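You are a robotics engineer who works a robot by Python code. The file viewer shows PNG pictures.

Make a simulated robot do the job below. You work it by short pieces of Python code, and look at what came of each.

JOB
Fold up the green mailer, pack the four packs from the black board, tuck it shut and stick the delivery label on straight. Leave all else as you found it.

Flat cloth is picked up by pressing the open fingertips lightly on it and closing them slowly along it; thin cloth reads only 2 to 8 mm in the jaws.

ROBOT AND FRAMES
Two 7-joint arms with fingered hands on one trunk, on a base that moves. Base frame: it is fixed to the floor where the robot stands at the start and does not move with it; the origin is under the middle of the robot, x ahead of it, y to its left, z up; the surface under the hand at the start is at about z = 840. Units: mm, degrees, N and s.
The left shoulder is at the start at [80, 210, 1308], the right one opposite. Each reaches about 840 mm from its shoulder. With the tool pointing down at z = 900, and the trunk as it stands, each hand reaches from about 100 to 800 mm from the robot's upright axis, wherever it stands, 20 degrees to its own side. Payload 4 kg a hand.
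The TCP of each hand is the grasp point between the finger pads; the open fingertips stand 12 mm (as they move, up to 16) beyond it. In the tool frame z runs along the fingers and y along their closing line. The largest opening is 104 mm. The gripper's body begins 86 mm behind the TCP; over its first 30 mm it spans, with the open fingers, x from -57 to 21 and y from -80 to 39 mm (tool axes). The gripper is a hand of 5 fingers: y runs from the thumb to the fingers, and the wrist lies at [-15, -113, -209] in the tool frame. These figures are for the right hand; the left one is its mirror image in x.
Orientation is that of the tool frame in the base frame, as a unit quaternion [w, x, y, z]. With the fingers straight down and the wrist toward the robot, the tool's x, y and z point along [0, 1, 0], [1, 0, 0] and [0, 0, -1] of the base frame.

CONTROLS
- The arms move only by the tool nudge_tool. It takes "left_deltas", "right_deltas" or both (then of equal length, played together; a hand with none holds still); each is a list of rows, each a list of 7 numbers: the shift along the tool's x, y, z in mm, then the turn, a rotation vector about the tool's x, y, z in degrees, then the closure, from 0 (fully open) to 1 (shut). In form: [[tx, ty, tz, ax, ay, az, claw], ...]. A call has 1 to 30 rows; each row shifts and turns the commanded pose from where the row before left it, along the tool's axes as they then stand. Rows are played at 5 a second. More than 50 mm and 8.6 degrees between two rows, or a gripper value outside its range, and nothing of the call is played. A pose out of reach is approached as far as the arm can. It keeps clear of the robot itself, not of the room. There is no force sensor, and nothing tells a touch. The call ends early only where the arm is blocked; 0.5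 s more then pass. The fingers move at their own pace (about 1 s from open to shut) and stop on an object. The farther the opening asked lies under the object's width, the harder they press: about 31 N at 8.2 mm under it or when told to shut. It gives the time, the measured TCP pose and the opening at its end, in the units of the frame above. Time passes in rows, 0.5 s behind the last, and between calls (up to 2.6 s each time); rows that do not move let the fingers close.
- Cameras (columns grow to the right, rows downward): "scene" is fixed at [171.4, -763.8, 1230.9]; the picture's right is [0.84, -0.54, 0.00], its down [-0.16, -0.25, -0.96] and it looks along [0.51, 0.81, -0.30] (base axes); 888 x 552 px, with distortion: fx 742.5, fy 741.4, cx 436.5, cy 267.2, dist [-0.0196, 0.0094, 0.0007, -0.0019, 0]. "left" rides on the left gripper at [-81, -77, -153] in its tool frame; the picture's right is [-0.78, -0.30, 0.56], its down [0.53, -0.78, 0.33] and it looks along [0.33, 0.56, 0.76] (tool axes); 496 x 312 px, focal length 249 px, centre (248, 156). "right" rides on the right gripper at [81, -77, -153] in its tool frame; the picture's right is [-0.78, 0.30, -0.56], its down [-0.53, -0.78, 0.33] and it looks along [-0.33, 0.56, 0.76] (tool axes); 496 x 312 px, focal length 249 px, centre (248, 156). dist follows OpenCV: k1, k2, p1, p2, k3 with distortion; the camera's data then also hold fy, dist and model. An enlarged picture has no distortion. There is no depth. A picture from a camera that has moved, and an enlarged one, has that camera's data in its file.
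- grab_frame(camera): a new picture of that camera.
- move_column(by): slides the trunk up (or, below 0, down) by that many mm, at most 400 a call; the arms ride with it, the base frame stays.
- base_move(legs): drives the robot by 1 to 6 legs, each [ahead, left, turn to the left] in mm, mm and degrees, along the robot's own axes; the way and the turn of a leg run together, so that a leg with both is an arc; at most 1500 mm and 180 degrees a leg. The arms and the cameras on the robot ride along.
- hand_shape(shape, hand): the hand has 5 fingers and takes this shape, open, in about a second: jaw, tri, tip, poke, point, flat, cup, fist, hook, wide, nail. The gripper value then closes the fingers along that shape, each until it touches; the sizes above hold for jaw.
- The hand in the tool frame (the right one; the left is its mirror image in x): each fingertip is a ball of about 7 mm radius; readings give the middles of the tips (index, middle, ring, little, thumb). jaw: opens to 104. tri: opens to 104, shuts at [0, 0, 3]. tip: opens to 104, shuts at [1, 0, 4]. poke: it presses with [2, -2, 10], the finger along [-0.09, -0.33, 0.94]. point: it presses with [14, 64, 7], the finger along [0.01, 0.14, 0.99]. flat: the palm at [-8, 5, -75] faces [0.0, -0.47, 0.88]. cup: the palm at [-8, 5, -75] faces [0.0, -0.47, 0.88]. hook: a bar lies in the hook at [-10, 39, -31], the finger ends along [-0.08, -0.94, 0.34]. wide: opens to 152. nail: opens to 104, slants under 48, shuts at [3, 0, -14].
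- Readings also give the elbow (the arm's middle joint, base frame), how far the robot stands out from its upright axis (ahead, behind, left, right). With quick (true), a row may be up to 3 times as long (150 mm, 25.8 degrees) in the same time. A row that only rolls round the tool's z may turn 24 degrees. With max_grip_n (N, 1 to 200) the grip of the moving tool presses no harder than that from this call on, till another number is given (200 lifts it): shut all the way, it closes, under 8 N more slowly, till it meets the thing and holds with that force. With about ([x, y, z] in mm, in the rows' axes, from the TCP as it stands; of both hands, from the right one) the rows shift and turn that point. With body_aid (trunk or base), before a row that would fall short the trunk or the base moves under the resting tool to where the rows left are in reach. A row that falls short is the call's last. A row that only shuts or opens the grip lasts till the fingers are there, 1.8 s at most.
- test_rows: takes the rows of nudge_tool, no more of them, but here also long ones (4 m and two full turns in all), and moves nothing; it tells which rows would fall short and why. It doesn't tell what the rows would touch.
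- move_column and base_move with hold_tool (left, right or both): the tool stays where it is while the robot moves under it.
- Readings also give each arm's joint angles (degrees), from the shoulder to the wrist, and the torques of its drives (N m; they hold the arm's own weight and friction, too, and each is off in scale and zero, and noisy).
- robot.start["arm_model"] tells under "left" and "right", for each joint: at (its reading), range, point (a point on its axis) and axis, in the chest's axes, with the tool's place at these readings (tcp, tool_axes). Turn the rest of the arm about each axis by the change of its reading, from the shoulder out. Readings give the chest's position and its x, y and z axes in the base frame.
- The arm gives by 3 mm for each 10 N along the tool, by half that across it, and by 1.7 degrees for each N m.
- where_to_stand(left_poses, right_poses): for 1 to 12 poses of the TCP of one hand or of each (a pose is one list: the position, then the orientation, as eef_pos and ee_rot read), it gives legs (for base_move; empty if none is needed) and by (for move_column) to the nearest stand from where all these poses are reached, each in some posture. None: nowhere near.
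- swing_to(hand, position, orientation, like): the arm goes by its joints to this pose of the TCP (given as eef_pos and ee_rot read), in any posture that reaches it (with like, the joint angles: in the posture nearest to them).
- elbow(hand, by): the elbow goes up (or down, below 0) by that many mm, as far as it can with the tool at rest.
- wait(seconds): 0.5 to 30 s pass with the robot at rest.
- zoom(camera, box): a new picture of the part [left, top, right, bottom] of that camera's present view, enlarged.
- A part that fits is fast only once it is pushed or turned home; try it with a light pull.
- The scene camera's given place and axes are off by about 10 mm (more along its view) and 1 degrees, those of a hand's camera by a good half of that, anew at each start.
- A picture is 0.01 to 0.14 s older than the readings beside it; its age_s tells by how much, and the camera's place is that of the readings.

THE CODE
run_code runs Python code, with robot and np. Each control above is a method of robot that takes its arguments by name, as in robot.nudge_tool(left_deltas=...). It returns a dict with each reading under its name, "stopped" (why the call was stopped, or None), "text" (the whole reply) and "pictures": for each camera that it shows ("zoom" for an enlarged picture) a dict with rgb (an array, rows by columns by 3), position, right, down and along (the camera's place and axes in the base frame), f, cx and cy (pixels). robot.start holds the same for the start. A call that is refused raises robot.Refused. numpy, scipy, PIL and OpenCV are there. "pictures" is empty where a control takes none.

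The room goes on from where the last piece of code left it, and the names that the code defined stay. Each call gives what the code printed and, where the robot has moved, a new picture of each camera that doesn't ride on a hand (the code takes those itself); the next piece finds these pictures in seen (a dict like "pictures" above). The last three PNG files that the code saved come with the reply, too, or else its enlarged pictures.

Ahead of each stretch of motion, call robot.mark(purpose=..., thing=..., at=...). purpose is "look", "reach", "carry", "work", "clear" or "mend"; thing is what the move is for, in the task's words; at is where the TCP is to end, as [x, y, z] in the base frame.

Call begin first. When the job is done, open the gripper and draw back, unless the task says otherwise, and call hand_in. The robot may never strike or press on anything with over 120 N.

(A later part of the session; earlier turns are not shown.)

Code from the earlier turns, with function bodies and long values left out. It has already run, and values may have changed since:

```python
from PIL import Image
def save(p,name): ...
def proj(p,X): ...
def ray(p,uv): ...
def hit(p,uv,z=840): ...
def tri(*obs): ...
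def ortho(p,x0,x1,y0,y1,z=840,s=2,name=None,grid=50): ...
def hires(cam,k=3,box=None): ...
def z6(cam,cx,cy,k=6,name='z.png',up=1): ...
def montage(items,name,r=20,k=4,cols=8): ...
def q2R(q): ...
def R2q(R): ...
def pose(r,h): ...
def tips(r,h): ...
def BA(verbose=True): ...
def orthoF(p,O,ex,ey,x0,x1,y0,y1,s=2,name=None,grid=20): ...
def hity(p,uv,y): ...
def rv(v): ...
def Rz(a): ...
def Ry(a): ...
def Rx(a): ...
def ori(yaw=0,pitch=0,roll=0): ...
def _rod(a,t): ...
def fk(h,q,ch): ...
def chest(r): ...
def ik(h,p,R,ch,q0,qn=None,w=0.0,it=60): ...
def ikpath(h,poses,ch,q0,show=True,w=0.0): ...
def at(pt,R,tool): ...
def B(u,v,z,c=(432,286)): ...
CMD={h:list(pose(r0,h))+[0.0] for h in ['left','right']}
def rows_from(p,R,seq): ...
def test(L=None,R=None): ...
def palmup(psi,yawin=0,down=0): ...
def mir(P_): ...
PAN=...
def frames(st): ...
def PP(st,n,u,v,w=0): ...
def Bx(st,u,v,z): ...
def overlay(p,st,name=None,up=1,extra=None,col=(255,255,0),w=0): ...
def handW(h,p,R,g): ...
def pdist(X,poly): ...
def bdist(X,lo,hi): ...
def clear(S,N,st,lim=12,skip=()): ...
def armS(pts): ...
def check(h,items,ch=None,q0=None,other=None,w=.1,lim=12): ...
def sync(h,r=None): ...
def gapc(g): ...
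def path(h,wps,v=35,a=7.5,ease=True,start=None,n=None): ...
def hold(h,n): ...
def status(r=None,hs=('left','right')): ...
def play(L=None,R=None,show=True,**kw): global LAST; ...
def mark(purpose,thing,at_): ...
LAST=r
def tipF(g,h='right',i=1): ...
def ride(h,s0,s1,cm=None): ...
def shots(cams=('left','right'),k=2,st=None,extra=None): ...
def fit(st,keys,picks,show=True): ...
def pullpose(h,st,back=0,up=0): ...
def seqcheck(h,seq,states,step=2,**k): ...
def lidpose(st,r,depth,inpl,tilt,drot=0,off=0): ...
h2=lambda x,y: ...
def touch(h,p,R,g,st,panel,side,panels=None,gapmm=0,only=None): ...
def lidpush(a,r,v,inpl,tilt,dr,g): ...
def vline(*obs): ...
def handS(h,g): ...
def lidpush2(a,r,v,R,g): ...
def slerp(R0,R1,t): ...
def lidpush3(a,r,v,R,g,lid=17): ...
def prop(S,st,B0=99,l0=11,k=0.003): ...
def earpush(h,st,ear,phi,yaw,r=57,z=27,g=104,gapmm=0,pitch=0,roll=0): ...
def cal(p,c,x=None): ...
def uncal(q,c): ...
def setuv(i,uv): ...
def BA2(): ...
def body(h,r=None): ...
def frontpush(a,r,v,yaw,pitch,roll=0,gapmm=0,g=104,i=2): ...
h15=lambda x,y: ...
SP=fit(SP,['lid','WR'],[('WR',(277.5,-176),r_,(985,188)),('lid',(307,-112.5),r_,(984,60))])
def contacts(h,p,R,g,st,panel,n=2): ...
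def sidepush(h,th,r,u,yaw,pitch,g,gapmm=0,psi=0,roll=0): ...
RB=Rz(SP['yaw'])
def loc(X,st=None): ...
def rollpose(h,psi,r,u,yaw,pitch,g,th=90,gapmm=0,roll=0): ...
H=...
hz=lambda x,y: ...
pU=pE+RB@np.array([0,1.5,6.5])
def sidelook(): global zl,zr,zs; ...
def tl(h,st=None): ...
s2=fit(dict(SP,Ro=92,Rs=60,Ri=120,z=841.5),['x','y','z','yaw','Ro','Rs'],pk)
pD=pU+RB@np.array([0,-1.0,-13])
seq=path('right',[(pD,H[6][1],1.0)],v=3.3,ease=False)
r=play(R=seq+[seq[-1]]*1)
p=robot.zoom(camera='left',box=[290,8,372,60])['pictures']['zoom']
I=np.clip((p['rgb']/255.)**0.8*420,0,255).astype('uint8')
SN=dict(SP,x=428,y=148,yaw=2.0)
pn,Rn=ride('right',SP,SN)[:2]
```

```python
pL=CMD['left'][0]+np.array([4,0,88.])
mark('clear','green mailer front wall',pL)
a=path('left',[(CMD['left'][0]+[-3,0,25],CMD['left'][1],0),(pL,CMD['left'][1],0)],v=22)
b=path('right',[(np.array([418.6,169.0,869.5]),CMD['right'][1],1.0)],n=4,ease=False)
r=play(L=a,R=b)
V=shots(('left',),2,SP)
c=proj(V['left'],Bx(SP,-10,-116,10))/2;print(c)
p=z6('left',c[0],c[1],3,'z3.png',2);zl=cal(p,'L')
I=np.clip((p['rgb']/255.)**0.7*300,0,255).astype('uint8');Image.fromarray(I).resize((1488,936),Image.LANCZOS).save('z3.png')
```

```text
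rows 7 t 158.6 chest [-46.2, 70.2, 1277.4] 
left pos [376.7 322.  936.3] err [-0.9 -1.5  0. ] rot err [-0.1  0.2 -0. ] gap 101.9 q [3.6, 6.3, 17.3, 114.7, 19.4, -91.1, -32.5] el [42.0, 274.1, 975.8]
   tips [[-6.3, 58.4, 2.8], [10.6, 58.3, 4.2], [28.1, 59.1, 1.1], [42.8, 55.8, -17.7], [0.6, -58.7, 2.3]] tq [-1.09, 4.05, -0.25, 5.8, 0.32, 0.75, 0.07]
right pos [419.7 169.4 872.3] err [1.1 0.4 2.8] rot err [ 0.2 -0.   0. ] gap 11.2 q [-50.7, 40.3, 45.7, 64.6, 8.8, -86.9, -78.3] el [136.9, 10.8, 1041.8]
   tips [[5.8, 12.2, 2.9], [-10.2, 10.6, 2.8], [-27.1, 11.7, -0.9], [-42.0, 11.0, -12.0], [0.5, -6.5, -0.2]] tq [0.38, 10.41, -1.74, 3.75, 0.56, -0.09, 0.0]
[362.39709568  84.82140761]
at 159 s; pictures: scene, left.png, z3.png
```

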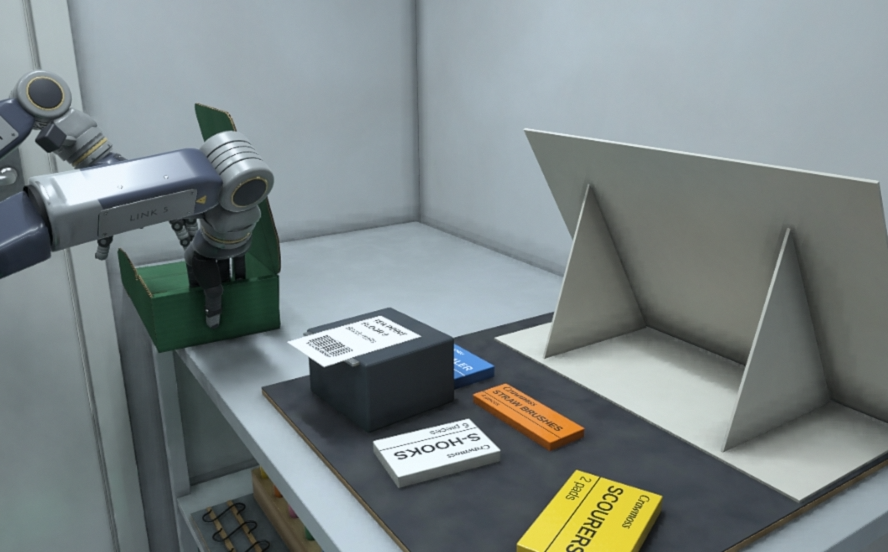

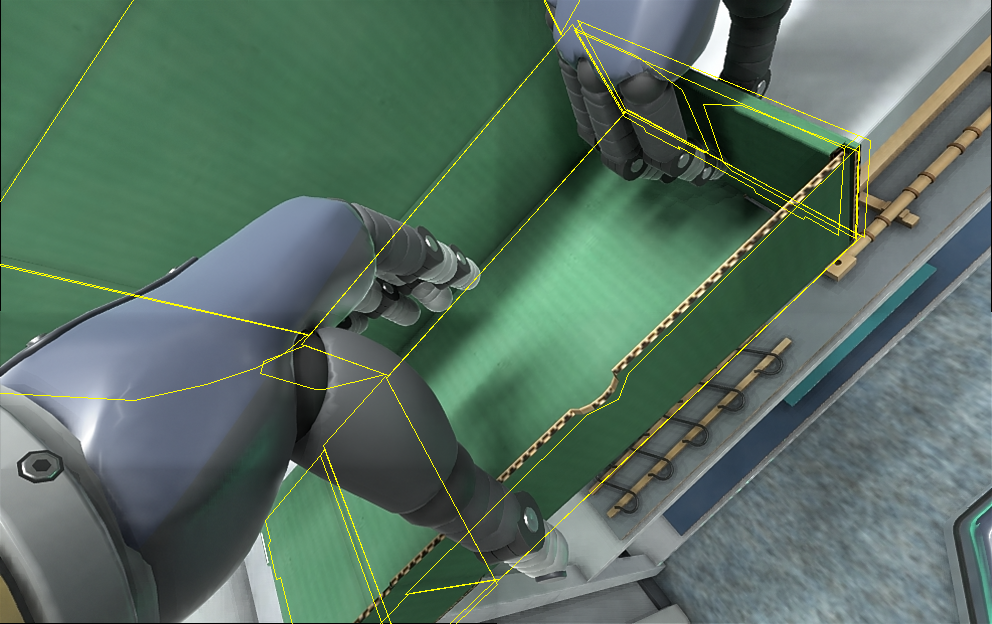

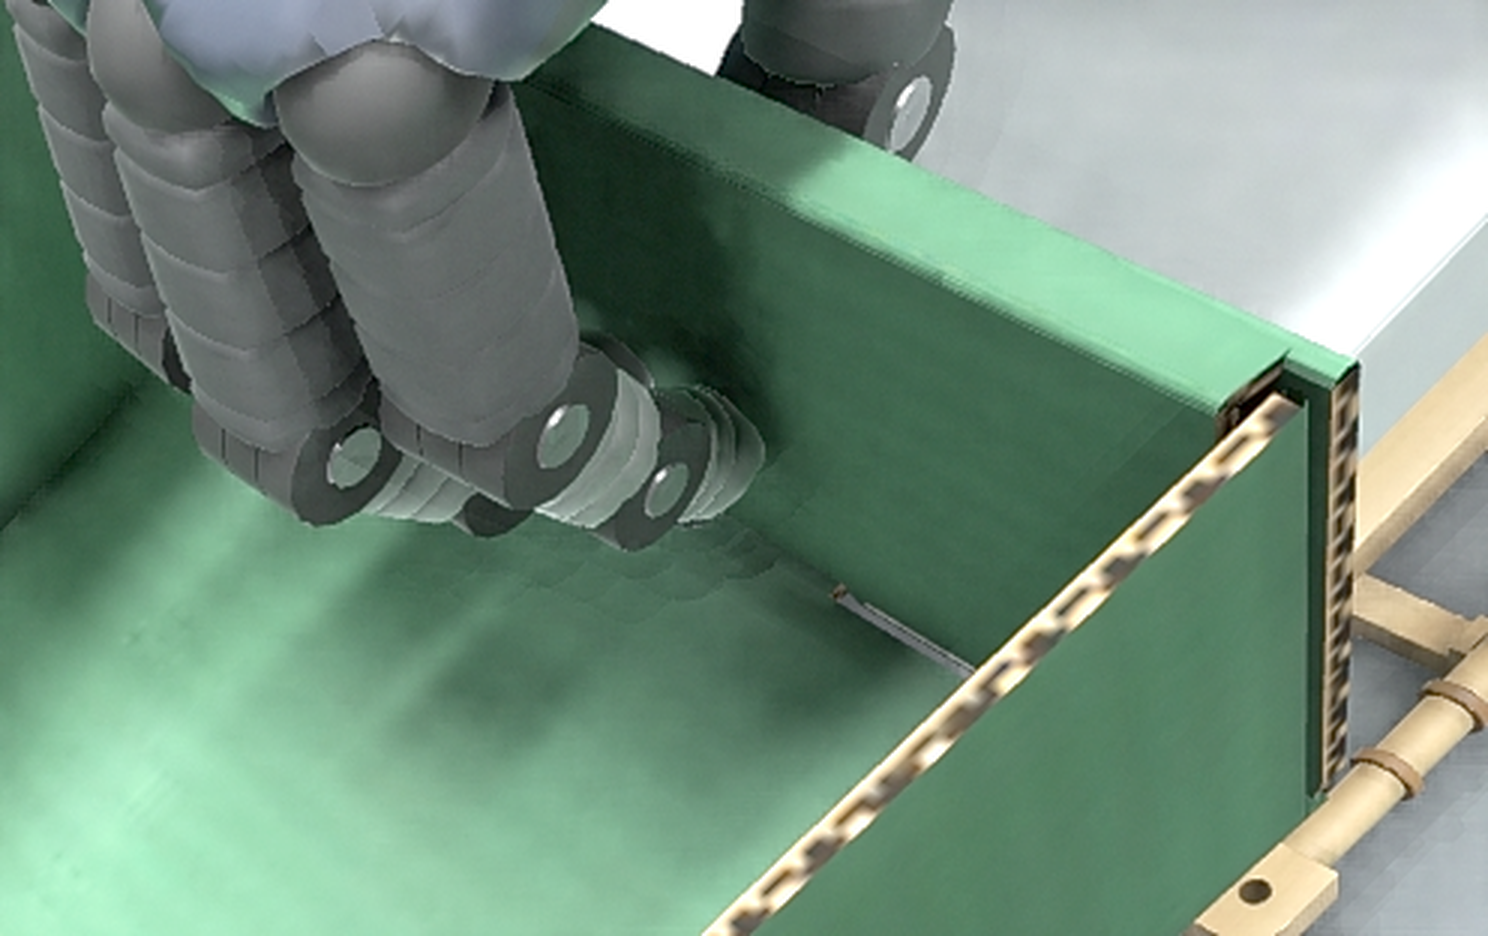

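```python
c=proj(V['left'],Bx(SP,-36,-116,2))/2
p=robot.zoom(camera='left',box=[int(c[0]-30),int(c[1]-19),int(c[0]+30),int(c[1]+19)])['pictures']['zoom'];zl=cal(p,'L')
I=np.clip((p['rgb']/255.)**0.7*380,0,255).astype('uint8');Image.fromarray(I).resize((1488,int(1488*I.shape[0]/I.shape[1])),Image.LANCZOS).save('z3.png')
print(p['f'],p['rgb'].shape,loc(zl['position']))
zs6=cal(z6('scene',200,300,4,'z.png',1.5),'S')
```

```text
2045.0 (312, 496, 3) [-153.99693973  -25.64351312  252.02169986]
at 159 s; pictures: z3.png, z.png
```

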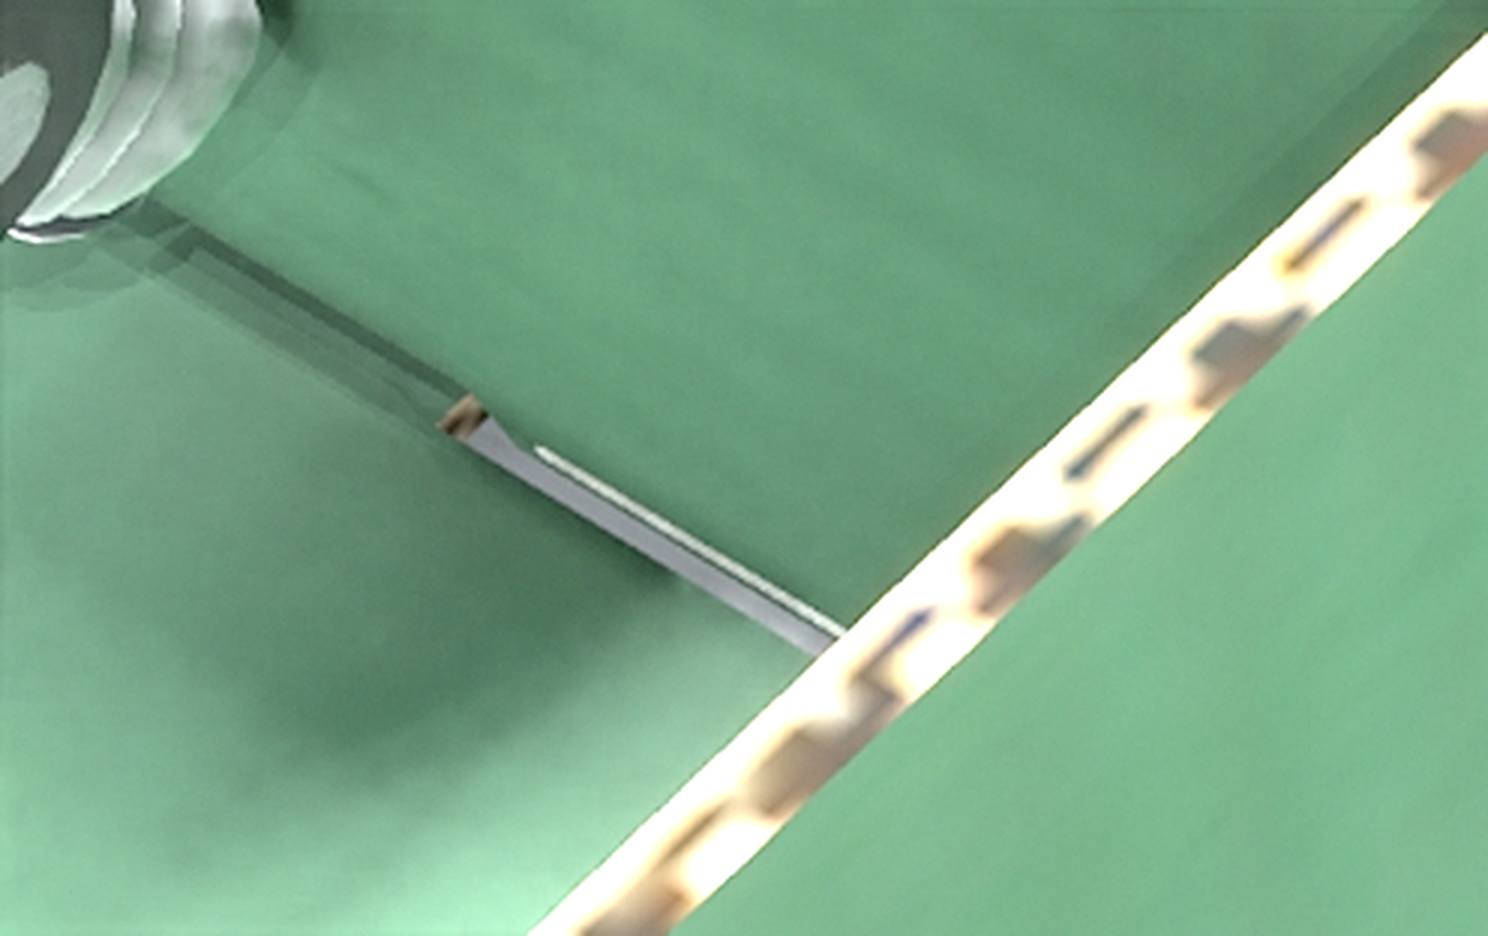

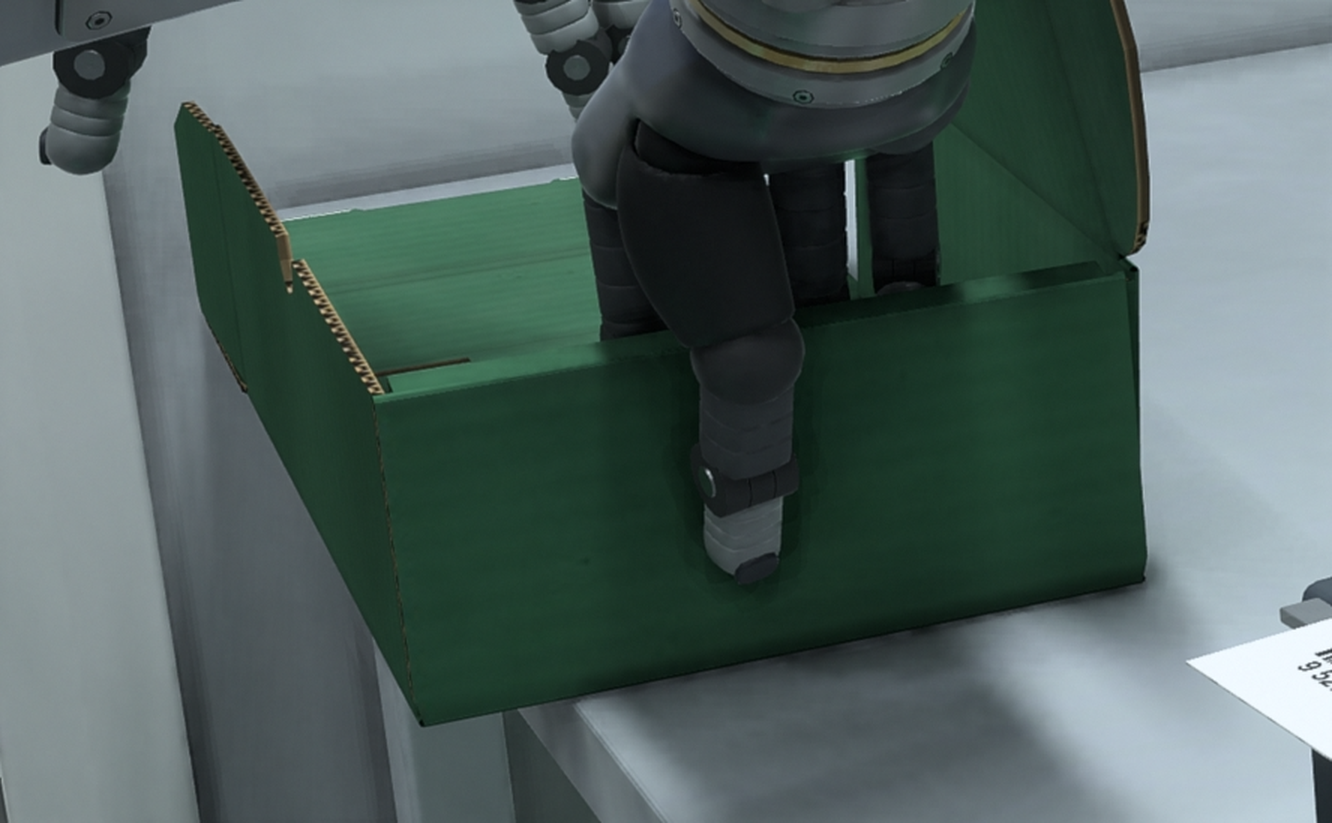

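```python
l=V['left']
SP=fit(SP,['x','y','yaw','F','FL'],[('Ro',(-80.5,-123,-1.5),zs6,h15(422,725)),('Ro',(80.5,-123,-1.5),zs6,h15(1144,580)),('F',(-152,11),l,(574,411)),('F',(-152,-11),l,(615,370)),('F',(-152,-120.5),l,(843,153)),('base',(-25.5,-114.7),zl,((437+.5)/3-.5,(425+.5)/3-.5)),('FL',(-133.5,194.5,0),zs6,h15(178,122)),('FL',(-146.5,170,0),zs6,h15(188,104)),('F',(-152,-11),zs6,h15(300,264))])
SN=dict(SP,x=428,y=148,yaw=2.0)
pr,Rr=pose(LAST,'right')[:2]
pn,Rn,_=ride('right',SP,SN,(pr,CMD['right'][1],1.0));print(pn)
E=[earpush('left',SN,'BL',-36,-47,gapmm=10)]+[earpush('left',SN,'BL',ph_,-y) for ph_,y in [(-28,47),(0,47),(30,47),(60,47),(90,43),(120,34),(146,24),(158,19)]]
oth=handW('right',pn,Rn,8)
o=check('left',[(f"E{k[3]['BL']}",*k) for k in E],w=.01,other=oth)
for k in E: print(k[3]['BL'],loc(k[0],SN).round(0),contacts('left',*k,'BL'))
```

```text
{'x': 433.66, 'y': 291.97, 'yaw': -2.37, 'F': 90.0, 'FL': 0.64} res mm [0.9 1.  0.5 1.1 0.7 0.2 2.3 0.6 0.7]
[423.42004635  24.72262769 872.3       ]
E-36     [ 17  36   5  61  31 -82 -67]  el [ 183  325 1022] wr [ 456  436 1078] ['BL:idx 10'] other idx-ring 250
E-28     [ 20  34   4  64  32 -84 -68]  el [ 172  329 1017] wr [ 441  450 1079] ['BL:idx -0'] other idx-ring 256
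E0       [ 23  30   5  70  33 -88 -70]  el [ 155  330 1008] wr [ 414  465 1080] ['BL:idx -0'] other idx-ring 263
E30      [ 24  24   5  79  33 -91 -70]  el [128 321 996] wr [ 378  463 1082] ['BL:idx -0'] other idx-ring 254
E60      [ 23  18   5  87  34 -92 -68]  el [101 307 986] wr [ 351  442 1084] ['BL:idx 0'] other idx-ring 231
E90      [ 20  12   4  94  32 -89 -60]  el [ 73 293 980] wr [ 331  406 1084] ['BL:idx_tip 0'] other idx-ring 204
E120     [ 14   7   1 100  26 -81 -45]  el [ 45 283 977] wr [ 316  357 1084] ['FL:th_tip 1', 'BL:idx_tip 0'] other idx-ring 173
E146     [  9   5  -3 102  17 -74 -28]  el [ 35 281 977] wr [ 315  311 1083] ['F:th_tip 9', 'FL:th_tip 5', 'BL:idx_tip -0'] other idx-ring 152
E158     [  7   5  -5 102  12 -72 -19]  el [ 37 282 977] wr [ 318  291 1083] ['F:th_tip 11', 'B:lit_tip 8', 'FL:th_tip 11', 'BL:idx_tip 0'] other idx-ring 145
-36 [105. 194.  27.] [('idx', [157.0, 178.0, -16.0], np.float64(10.0)), ('idx', [149.0, 177.0, -20.0], np.float64(10.6))]
-28 [ 90. 208.  28.] [('idx', [142.0, 179.0, -10.0], np.float64(-0.0)), ('idx', [149.0, 179.0, -8.0], np.float64(0.3))]
0 [ 63. 224.  29.] [('idx', [142.0, 184.0, -10.0], np.float64(-0.0)), ('idx', [135.0, 182.0, -12.0], np.float64(1.7))]
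30 [ 28. 223.  31.] [('idx', [142.0, 187.0, -9.0], np.float64(-0.0)), ('idx', [135.0, 185.0, -10.0], np.float64(0.2))]
60 [ -0. 203.  33.] [('idx', [135.0, 186.0, -10.0], np.float64(0.0)), ('idx', [128.0, 183.0, -10.0], np.float64(0.0))]
90 [-16. 173.  33.] [('idx_tip', [106.0, 177.0, -9.0], np.float64(0.0)), ('idx', [113.0, 179.0, -10.0], np.float64(0.9))]
120 [-19. 137.  33.] [('idx_tip', [106.0, 177.0, -9.0], np.float64(0.0)), ('idx', [113.0, 178.0, -11.0], np.float64(1.5))]
146 [-10. 107.  33.] [('idx_tip', [106.0, 177.0, -9.0], np.float64(-0.0)), ('idx', [113.0, 178.0, -11.0], np.float64(1.8))]
158 [-3. 95. 32.] [('idx_tip', [106.0, 177.0, -9.0], np.float64(0.0)), ('mid_tip', [106.0, 160.0, -10.0], np.float64(0.9))]
at 159 s; pictures: none, as the robot has not moved
```

```python
def lerp_state(a,b,t): return {k:a.get(k,0)+(b.get(k,0)-a.get(k,0))*t for k in set(a)|set(b)}
E0=earpush('left',SN,'BL',-36,-47,gapmm=10,g=92)
up=E0[0]+[2,2,52]
n=12
Lw=[(np.array([430,372,928.]),Rz(2)@ori(-32),gapc(96),22),(up,E0[1],gapc(92),22)]
a=path('left',Lw,n=n)
b=path('right',[(CMD['right'][0]+[0.6,-3,2.5],CMD['right'][1],1.0),(pn,Rn,1.0)],n=n-2);b+= [(pn+[0,0,-2.5],Rn,1.0),(pn+[0,0,-5.5],Rn,1.0)]
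sts=[lerp_state(SP,SN,np.clip((pr[1]-k[0][1])/(pr[1]-pn[1]),0,1)) for k in b]
seqcheck('left',a,sts,step=1,w=.01);seqcheck('right',b,{},step=3,w=.01) if False else None
check('right',[('n',pn,Rn,8,None)],w=.01);
test(a,b);
```

```text
0        [ 14   8   8 113  21 -91 -34]  el [ 52 282 978] wr [ 281  378 1146] [] 
1        [ 19  10   6 109  24 -92 -38]  el [ 64 288 979] wr [ 291  395 1144] [] 
2        [ 21  14   6 105  26 -93 -43]  el [ 80 296 981] wr [ 305  415 1142] ['F:th_tip 9', 'FL:th_tip 11'] 
3        [ 23  17   6 100  28 -94 -48]  el [ 95 304 985] wr [ 320  431 1139] ['FL:th_tip 11'] 
4        [ 23  20   6  96  29 -94 -51]  el [109 311 989] wr [ 336  441 1138] ['WL:lit_tip 3'] 
5        [ 23  23   5  92  30 -94 -53]  el [122 316 993] wr [ 353  445 1136] ['WL:ring -6'] 
6        [ 23  26   5  87  30 -94 -55]  el [136 322 999] wr [ 372  449 1135] ['WL:mid -9'] 
7        [ 22  29   4  83  31 -93 -57]  el [ 149  327 1005] wr [ 391  450 1133] ['WL:idx -10'] 
8        [ 22  32   4  78  31 -92 -59]  el [ 163  331 1012] wr [ 411  450 1132] ['BL:idx_tip 9', 'WL:palm 4'] 
9        [ 21  35   3  73  31 -91 -61]  el [ 177  333 1020] wr [ 432  447 1131] ['BL:idx_tip 7'] 
10       [ 19  37   3  69  32 -90 -62]  el [ 188  334 1027] wr [ 448  442 1131] [] 
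11       [ 19  38   3  67  32 -89 -62]  el [ 193  333 1030] wr [ 456  439 1130] [] 
n        [-14  29  10  72  32 -98 -83]  el [ 155 -106 1006] wr [ 445  -88 1081] [] 
every row is in reach
left fingertips at the last pose, as now bent (base frame): [[561.0, 302.0, 918.0], [573.0, 314.0, 917.0], [586.0, 325.0, 920.0], [594.0, 338.0, 939.0], [483.0, 389.0, 919.0]]
right fingertips at the last pose, as now bent (base frame): [[416.0, 36.0, 865.0], [432.0, 36.0, 865.0], [449.0, 38.0, 868.0], [464.0, 37.0, 879.0], [422.0, 17.0, 868.0]]
at 159 s; pictures: scene
```

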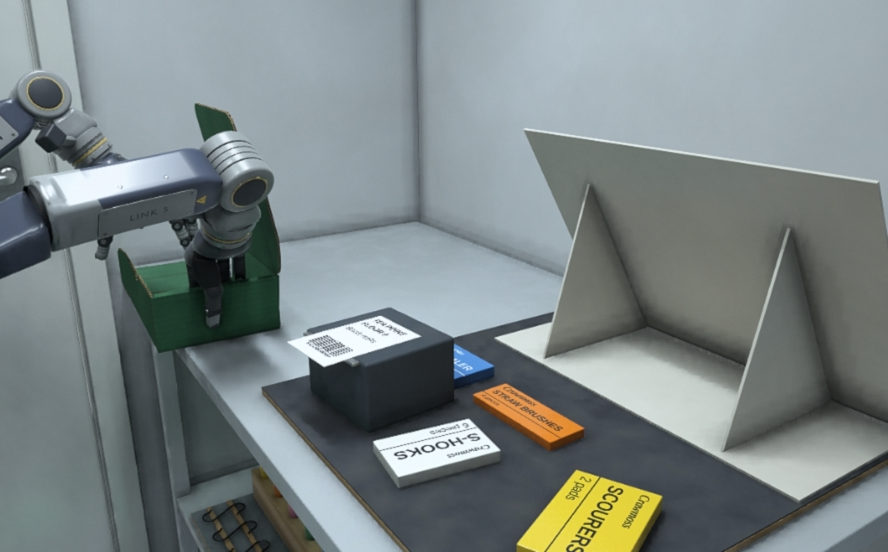

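```python
def tipat(xyz,yaw,g,h='left',i=0,pitch=0,roll=0,base=2.0):
    R=Rz(base)@ori(yaw,pitch,roll);return at(np.array(xyz,float),R,tipF(g,h,i)),R,gapc(g)
Lw=[tipat((436,325,936),-30,98)+(9,),tipat((485,352,932),-42,94)+(24,),tipat((540,340,926),-47,92)+(24,),(up+[0,0,2],E0[1],gapc(92),20)]
a=path('left',Lw);n=len(a);print(n)
b=path('right',[(CMD['right'][0]+[0.6,-3,2.5],CMD['right'][1],1.0),(pn,Rn,1.0)],n=10);b+= [(pn+[0,0,-2.5],Rn,1.0)]+[(pn+[0,0,-5.5],Rn,1.0)]*(n-11)
sts=[lerp_state(SP,SN,np.clip((pr[1]-k[0][1])/(pr[1]-pn[1]),0,1)) for k in b]
seqcheck('left',a,sts,step=1,w=.01,lim=15);
```

```text
14
0        [ 14   7   7 114  21 -91 -33]  el [ 47 281 977] wr [ 277  373 1148] [] 
1        [ 17   8   5 113  23 -92 -35]  el [ 51 284 978] wr [ 278  381 1148] [] 
2        [ 19   9   6 112  25 -93 -39]  el [ 58 287 978] wr [ 282  393 1149] [] 
3        [ 21  11   6 109  27 -95 -43]  el [ 68 291 979] wr [ 287  407 1149] [] 
4        [ 22  13   7 107  29 -97 -47]  el [ 79 297 981] wr [ 295  421 1149] [] 
5        [ 24  17   7 102  30 -99 -52]  el [ 95 305 985] wr [ 310  439 1148] [] 
6        [  25   23    7   95   32 -100  -57]  el [120 319 993] wr [ 336  460 1147] ['WL:ring 13'] 
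7        [ 26  28   6  87  32 -99 -61]  el [ 142  331 1003] wr [ 365  475 1145] ['WL:idx 10'] 
8        [ 25  32   5  81  33 -98 -63]  el [ 159  338 1012] wr [ 391  477 1143] ['WL:idx 11'] 
9        [ 24  36   4  74  33 -96 -65]  el [ 177  343 1022] wr [ 418  477 1141] [] 
10       [ 23  38   4  69  32 -94 -65]  el [ 188  344 1030] wr [ 438  472 1139] [] 
11       [ 21  39   4  68  32 -92 -64]  el [ 193  341 1032] wr [ 449  460 1136] [] 
12       [ 19  39   3  67  32 -90 -63]  el [ 194  336 1031] wr [ 454  446 1134] [] 
13       [ 19  38   3  68  32 -90 -62]  el [ 193  333 1030] wr [ 456  439 1132] []
at 159 s; pictures: none, as the robot has not moved
```

```python
Lw=[tipat((434,328,936),-30,98)+(9,),tipat((483,358,932),-42,94)+(24,),tipat((540,345,927),-47,92)+(24,),(up+[0,0,2],E0[1],gapc(92),20)]
a=path('left',Lw);n=len(a)
b=path('right',[(CMD['right'][0]+[0.6,-3,2.5],CMD['right'][1],1.0),(pn,Rn,1.0)],n=10);b+= [(pn+[0,0,-2.5],Rn,1.0)]+[(pn+[0,0,-5.5],Rn,1.0)]*(n-11)
mark('carry','green mailer',pn)
r=play(L=a,R=b)
SP=dict(SN);RB=Rz(SP['yaw'])
V=shots(('left','right','scene'),2,SP)
```

```text
rows 14 t 162.0 chest [-46.1, 71.6, 1278.5] 
left pos [523.1 345.7 922.4] err [-2.4 -2.  -0.7] rot err [0. 0. 0.] gap 92.7 q [10.3, 38.8, 17.2, 68.3, 23.9, -91.9, -66.3] el [203.6, 304.7, 1031.5]
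   tips [[-6.1, 53.4, 3.1], [11.3, 54.3, 4.0], [27.9, 54.7, 0.8], [41.6, 53.8, -17.1], [-0.5, -54.4, 3.3]] tq [-0.54, 11.13, 0.09, 6.22, 0.81, 0.32, 0.0]
right pos [421.5  23.8 871.7] err [-1.9 -0.9  4.9] rot err [ 0.2 -0.1 -0.1] gap 10.4 q [-35.7, 34.9, 47.1, 72.7, 12.6, -103.3, -95.5] el [152.3, -34.6, 1023.2]
   tips [[5.8, 12.2, 2.9], [-10.7, 10.5, 1.9], [-27.4, 9.0, -0.9], [-42.3, 8.3, -12.3], [1.5, -5.8, 0.6]] tq [1.19, 7.13, -1.24, 2.25, -0.38, 0.5, -0.18]
at 162 s; pictures: scene, left.png, right.png, scene.png
```

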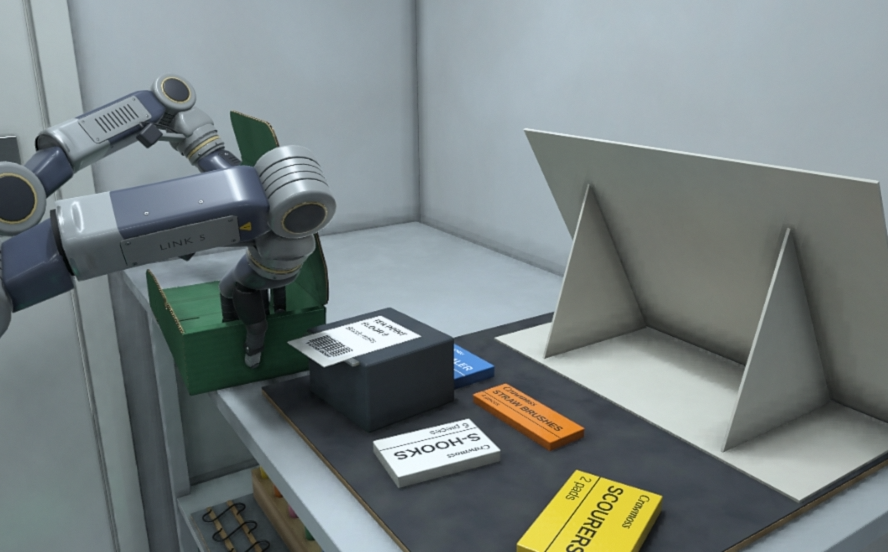

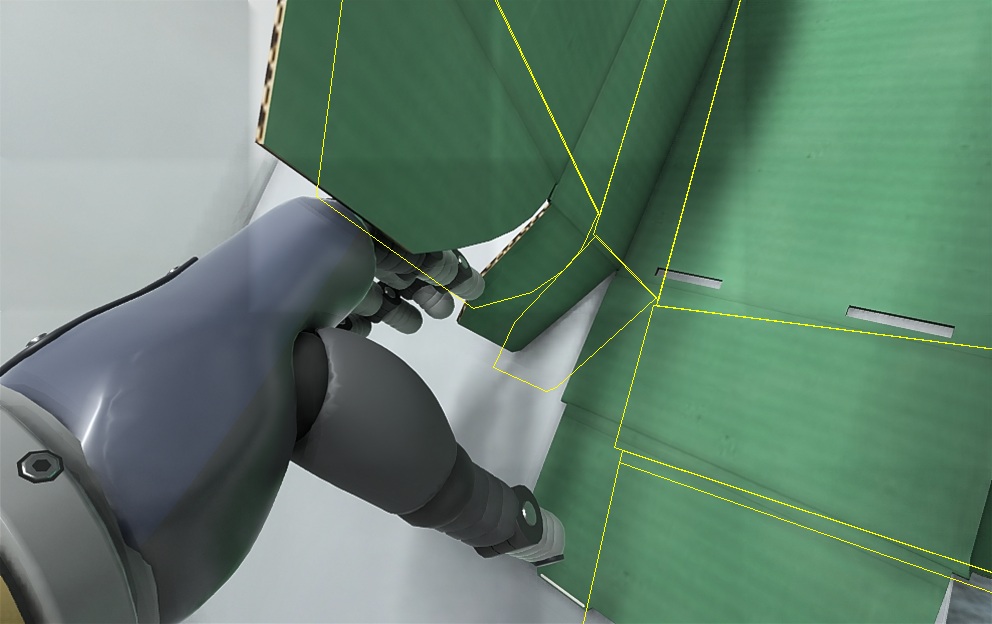

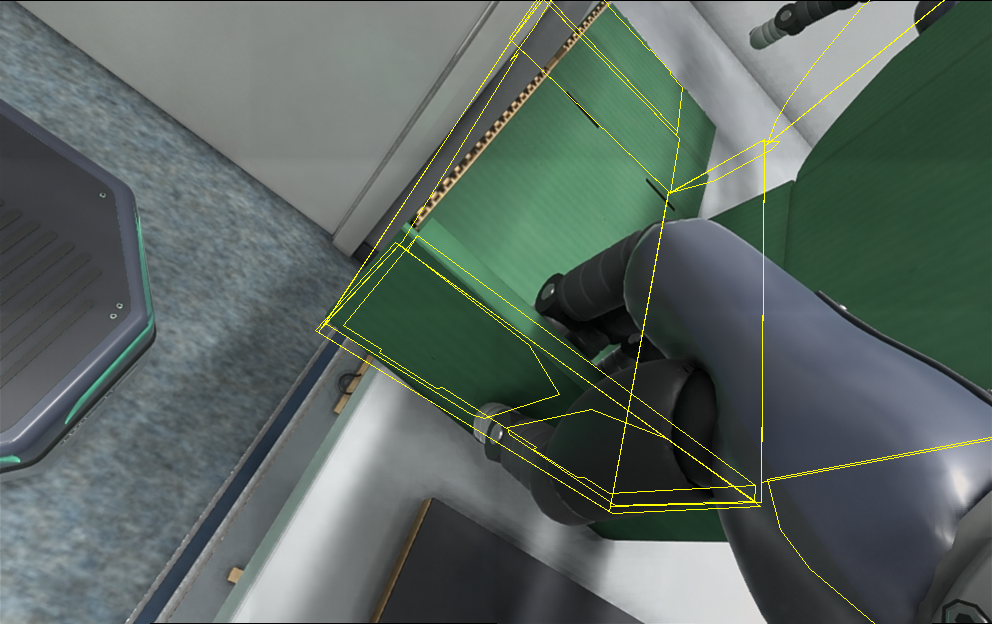

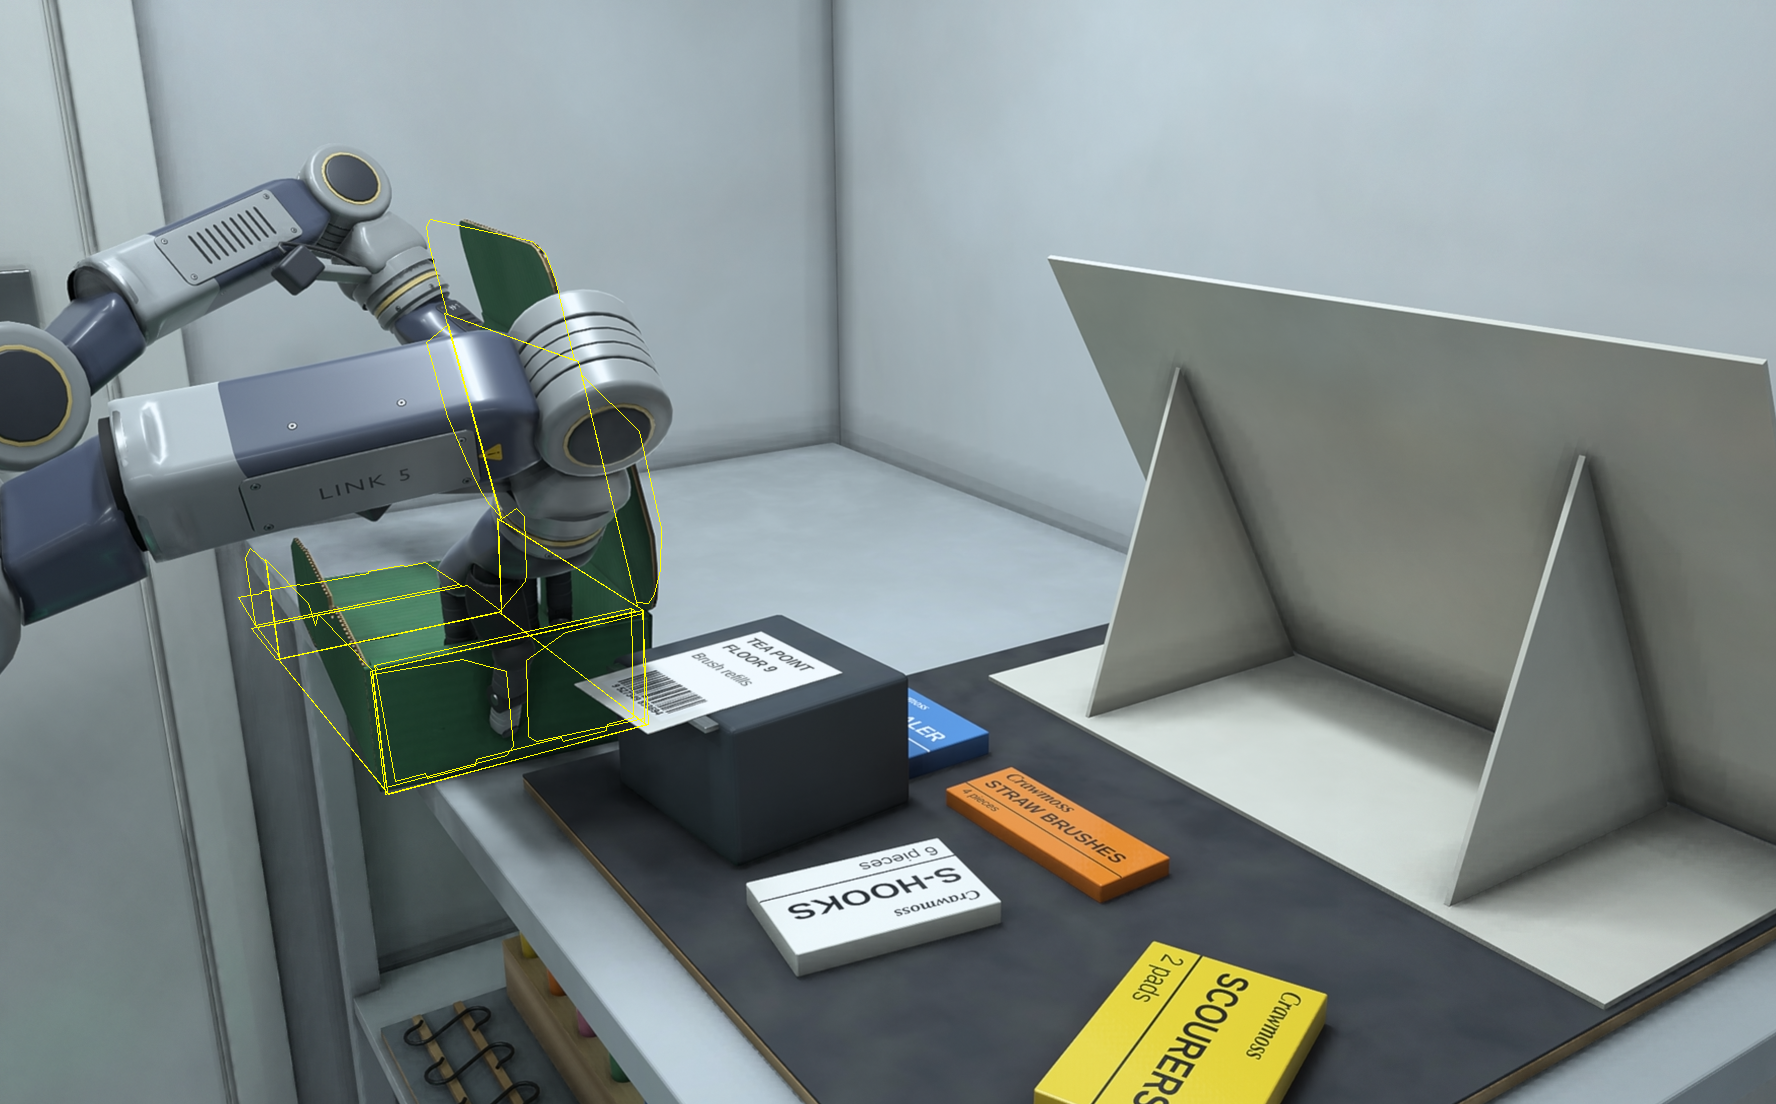

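```python
l,r_,s_=V['left'],V['right'],V['scene']
pk=[('base',(25.5,114.7),l,(722,280)),('base',(58,114.7),l,(658,267)),('base',(-25.5,114.7),l,(849,305)),('base',(-58,114.7),l,(954,325)),('base',(-58,119),l,(953,338)),('Lo',(80.5,197),l,(562,402)),('Lo',(-80.5,197),l,(969,579)),('Ro',(-80.5,-123,-1.5),r_,(325,324)),('Ro',(-80.5,-197,-1.5),r_,(403,229)),('Ro',(-80.5,-123,-1.5),s_,(381,791)),
('B',(152,120.5),l,(551,200)),('BL',(133.5,194.5),l,(458,321)),('BL',(86,194.5),l,(516,352)),('WL',(277.5,176),l,(261,143)),('FL',(-146.5,170,0),s_,(297,539))]
print(PAN['WL'])
S7=fit(SP,['x','y','yaw','B','BL','lid','FL'],pk)
overlay(l,S7,'left.png',up=1)
print(PP(S7,'Li',-76,250,0))
```

```text
('lid', (0, 112), (1, 0), [(160, 131), (170, 144), (190, 160), (220, 176), (277.5, 176), (299.5, 112), (154.5, 112)])
{'x': 440.76, 'y': 144.17, 'yaw': -4.43, 'B': 85.48, 'BL': -34.66, 'lid': 15.22, 'FL': 0.84} res mm [0.2 0.5 0.1 0.2 1.8 0.8 1.6 2.8 1.1 1.2 1.4 1.2 1.9 1.3 0.1]
[384.29732243 399.29343295 841.5       ]
at 162 s; pictures: left.png
```

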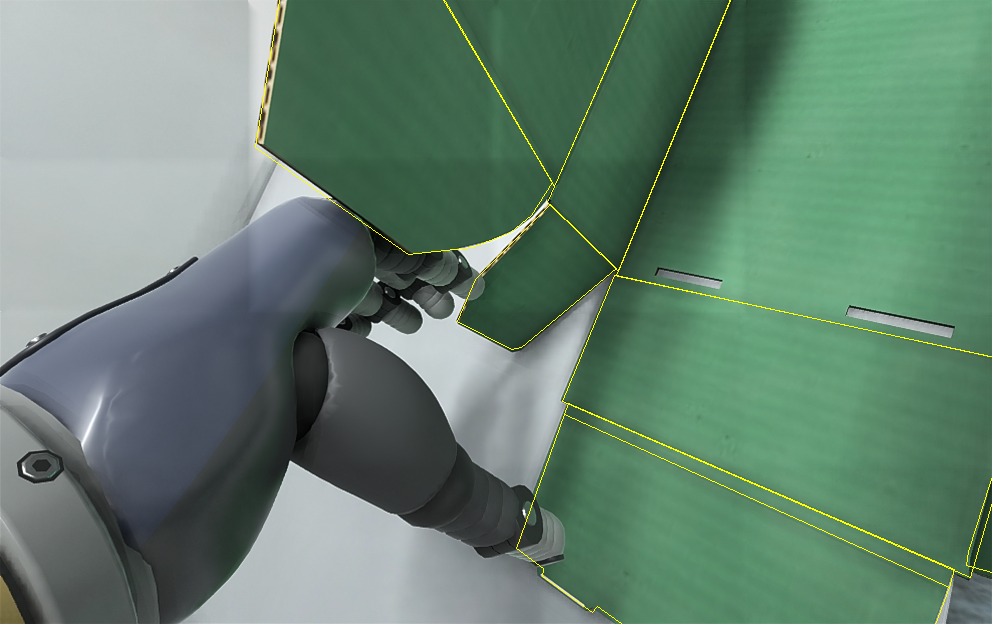

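```python
c=np.array([417.,24,0]);Q=Rz(9.5)
p1=c+Q@(np.array([pn[0],pn[1],0])-c)+[-4,0,873];R1=Q@Rn
b=path('right',[(CMD['right'][0]+[0,0,5],Rn,1.0,5),(p1,R1,1.0,4)],a=2.4,ease=False)+[(p1+[0,0,-5],R1,1.0),(p1+[0,0,-10],R1,1.0)]
mark('carry','green mailer',p1)
r=play(R=b)
V=shots(('left','right'),2,SN)
```

```text
rows 7 t 163.5 chest [-46.3, 71.1, 1278.8] 
right pos [419.1  26.2 872. ] err [-0.1  0.4  9. ] rot err [ 0.3 -0.2 -0.2] gap 10.2 q [-32.9, 36.7, 43.3, 68.5, 12.2, -106.7, -102.2] el [164.9, -38.2, 1030.9]
   tips [[7.3, 12.4, 2.9], [-12.0, 9.7, 2.0], [-27.8, 7.8, -0.3], [-42.3, 8.3, -12.3], [0.7, -6.1, 1.9]] tq [0.06, 4.44, -1.49, 0.04, -0.4, 0.43, -0.33]
at 164 s; pictures: scene, left.png, right.png
```

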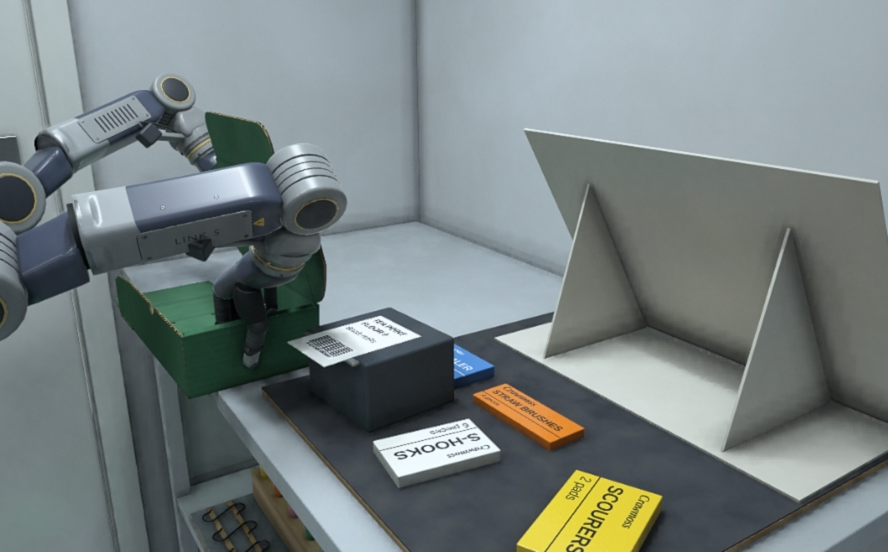

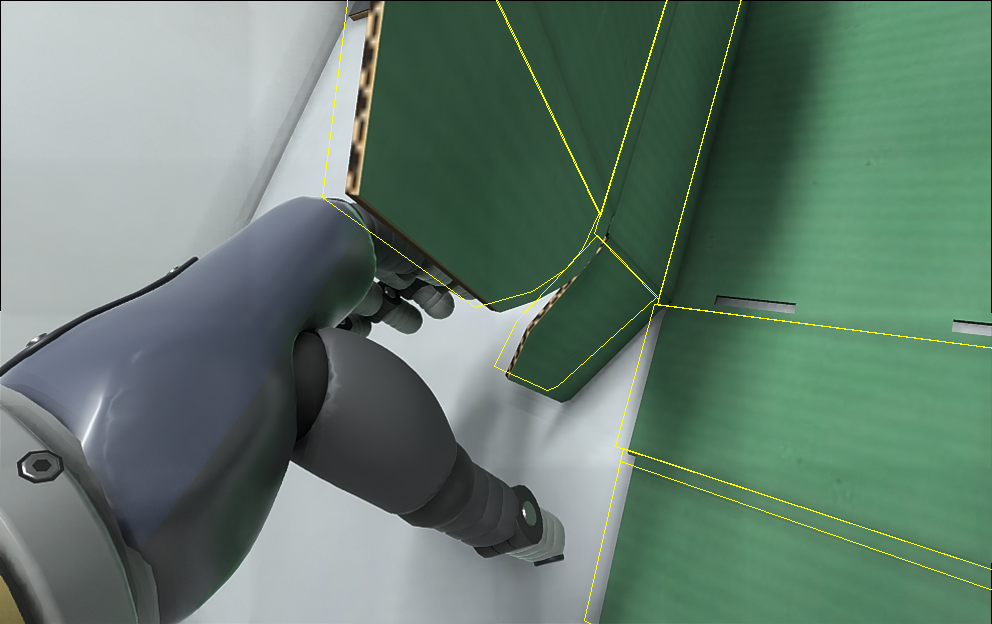

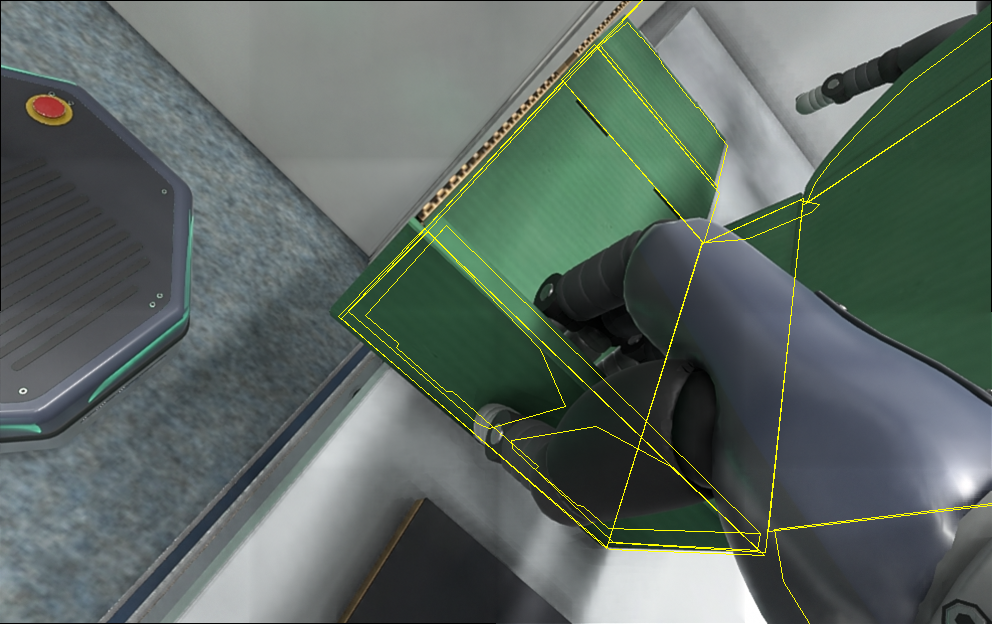

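```python
l,r_=V['left'],V['right']
pk=[('base',(25.5,114.7),l,(796,304)),('base',(58,114.7),l,(717,295)),('base',(-25.5,114.7),l,(954,320)),('base',(25.5,119),l,(794,314)),('Ro',(-80.5,-123,-1.5),r_,(330,313)),('Ro',(-80.5,-197,-1.5),r_,(409,222)),
('B',(152,120.5),l,(609,233)),('BL',(133.5,194.5),l,(508,377)),('BL',(86,194.5),l,(564,402)),('WL',(277.5,176),l,(358,197))]
SP=fit(dict(S7,x=424,y=148,yaw=2),['x','y','yaw','B','BL','lid'],pk);RB=Rz(SP['yaw'])
print(PP(SP,'Li',-76,250,0))
E=[earpush('left',SP,'BL',-35,-47,gapmm=10,g=92)]+[earpush('left',SP,'BL',ph_,-y,g=g_,r=r0) for ph_,y,g_,r0 in [(-26,47,92,55),(0,47,90,54),(30,47,88,54),(60,47,84,55),(90,43,80,57),(120,34,76,57),(146,24,76,57),(160,18,76,57)]]
a=path('left',[(E[0][0],E[0][1],gapc(92),18)]+[(k[0],k[1],gapc(k[2]),16) for k in E[1:]]);print(len(a))
o=check('left',[(f"E{k[3]['BL']}",*k) for k in E],w=.01,other=body('right'))
seqcheck('left',a[:5],SP,step=1,w=.01);print(CMD['left'][0],E[0][0])
```

```text
{'x': 422.66, 'y': 147.78, 'yaw': 2.62, 'B': 85.55, 'BL': -34.32, 'lid': 15.46} res mm [0.3 0.3 0.6 0.7 1.6 0.2 1.4 0.7 0.7 1. ]
[335.31152179 394.04457998 841.5       ]
19
E-35     [ 17  34   7  64  30 -83 -67]  el [ 175  322 1018] wr [ 447  437 1077] ['BL:idx 10'] other upper-fore 238
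E-26     [ 20  31   5  68  32 -85 -68]  el [ 162  326 1012] wr [ 430  447 1078] ['BL:idx 0'] other upper-fore 242
E0       [ 22  28   5  73  33 -87 -68]  el [ 146  326 1005] wr [ 407  457 1080] ['BL:idx 0'] other upper-fore 242
E30      [ 23  23   5  80  33 -90 -68]  el [124 318 995] wr [ 378  454 1082] ['BL:idx -0'] other upper-fore 238
E60      [ 22  18   5  87  33 -91 -66]  el [100 307 988] wr [ 354  436 1084] ['BL:idx 0'] other idx-ring 222
E90      [ 19  12   3  95  32 -88 -59]  el [ 72 293 981] wr [ 332  401 1086] ['BL:idx -0'] other idx-ring 194
E120     [ 14   7   0 100  26 -80 -44]  el [ 46 284 979] wr [ 319  352 1085] ['BL:idx -0'] other idx-ring 164
E146     [  9   5  -4 102  16 -73 -26]  el [ 38 283 978] wr [ 319  306 1084] ['BL:idx -0'] other idx-ring 144
E160     [  6   6  -6 101  10 -71 -15]  el [ 41 284 979] wr [ 323  283 1084] ['B:lit_tip 7', 'BL:idx -0', 'lid:ring 7', 'WL:ring 10'] other cam-idx 133
0        [ 17  38   6  67  30 -88 -64]  el [ 192  327 1029] wr [ 456  438 1122] [] 
1        [ 18  36   4  65  31 -85 -64]  el [ 185  329 1025] wr [ 454  437 1103] [] 
2        [ 18  35   3  64  32 -83 -66]  el [ 178  328 1021] wr [ 451  437 1084] [] 
3        [ 19  34   3  64  32 -82 -66]  el [ 173  327 1018] wr [ 447  437 1077] ['BL:idx 11'] 
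4        [ 20  32   4  66  32 -84 -67]  el [ 165  328 1014] wr [ 435  444 1078] ['BL:idx -2'] 
[525.49238236 347.70917433 923.14980645] [517.2907358  346.62627013 867.69400144]
at 164 s; pictures: none, as the robot has not moved
```

```python
E[-1]=earpush('left',SP,'BL',158,-19,g=76,r=57)
a=path('left',[(E[0][0],E[0][1],gapc(92),18)]+[(k[0],k[1],gapc(k[2]),16) for k in E[1:]])
mark('work','green mailer back left ear',E[-1][0])
r=play(L=a)
V=shots(('left','right'),2,E[-1][3])
```

```text
rows 19 t 167.8 chest [-49.4, 70.1, 1279.9] 
left pos [424.9 238.8 874.2] err [-2.2 -1.1 -0.2] rot err [-0.2 -0.1  0.1] gap 75.6 q [-7.6, 5.2, 9.2, 101.5, 10.7, -71.1, -18.3] el [36.9, 278.5, 980.1]
   tips [[-6.0, 45.2, 4.5], [11.6, 46.4, 4.9], [26.1, 46.1, -0.4], [43.1, 47.4, -13.9], [0.3, -46.1, 3.4]] tq [-1.71, 5.01, -0.29, 7.33, 0.27, 1.06, 0.06]
at 168 s; pictures: scene, left.png, right.png
```

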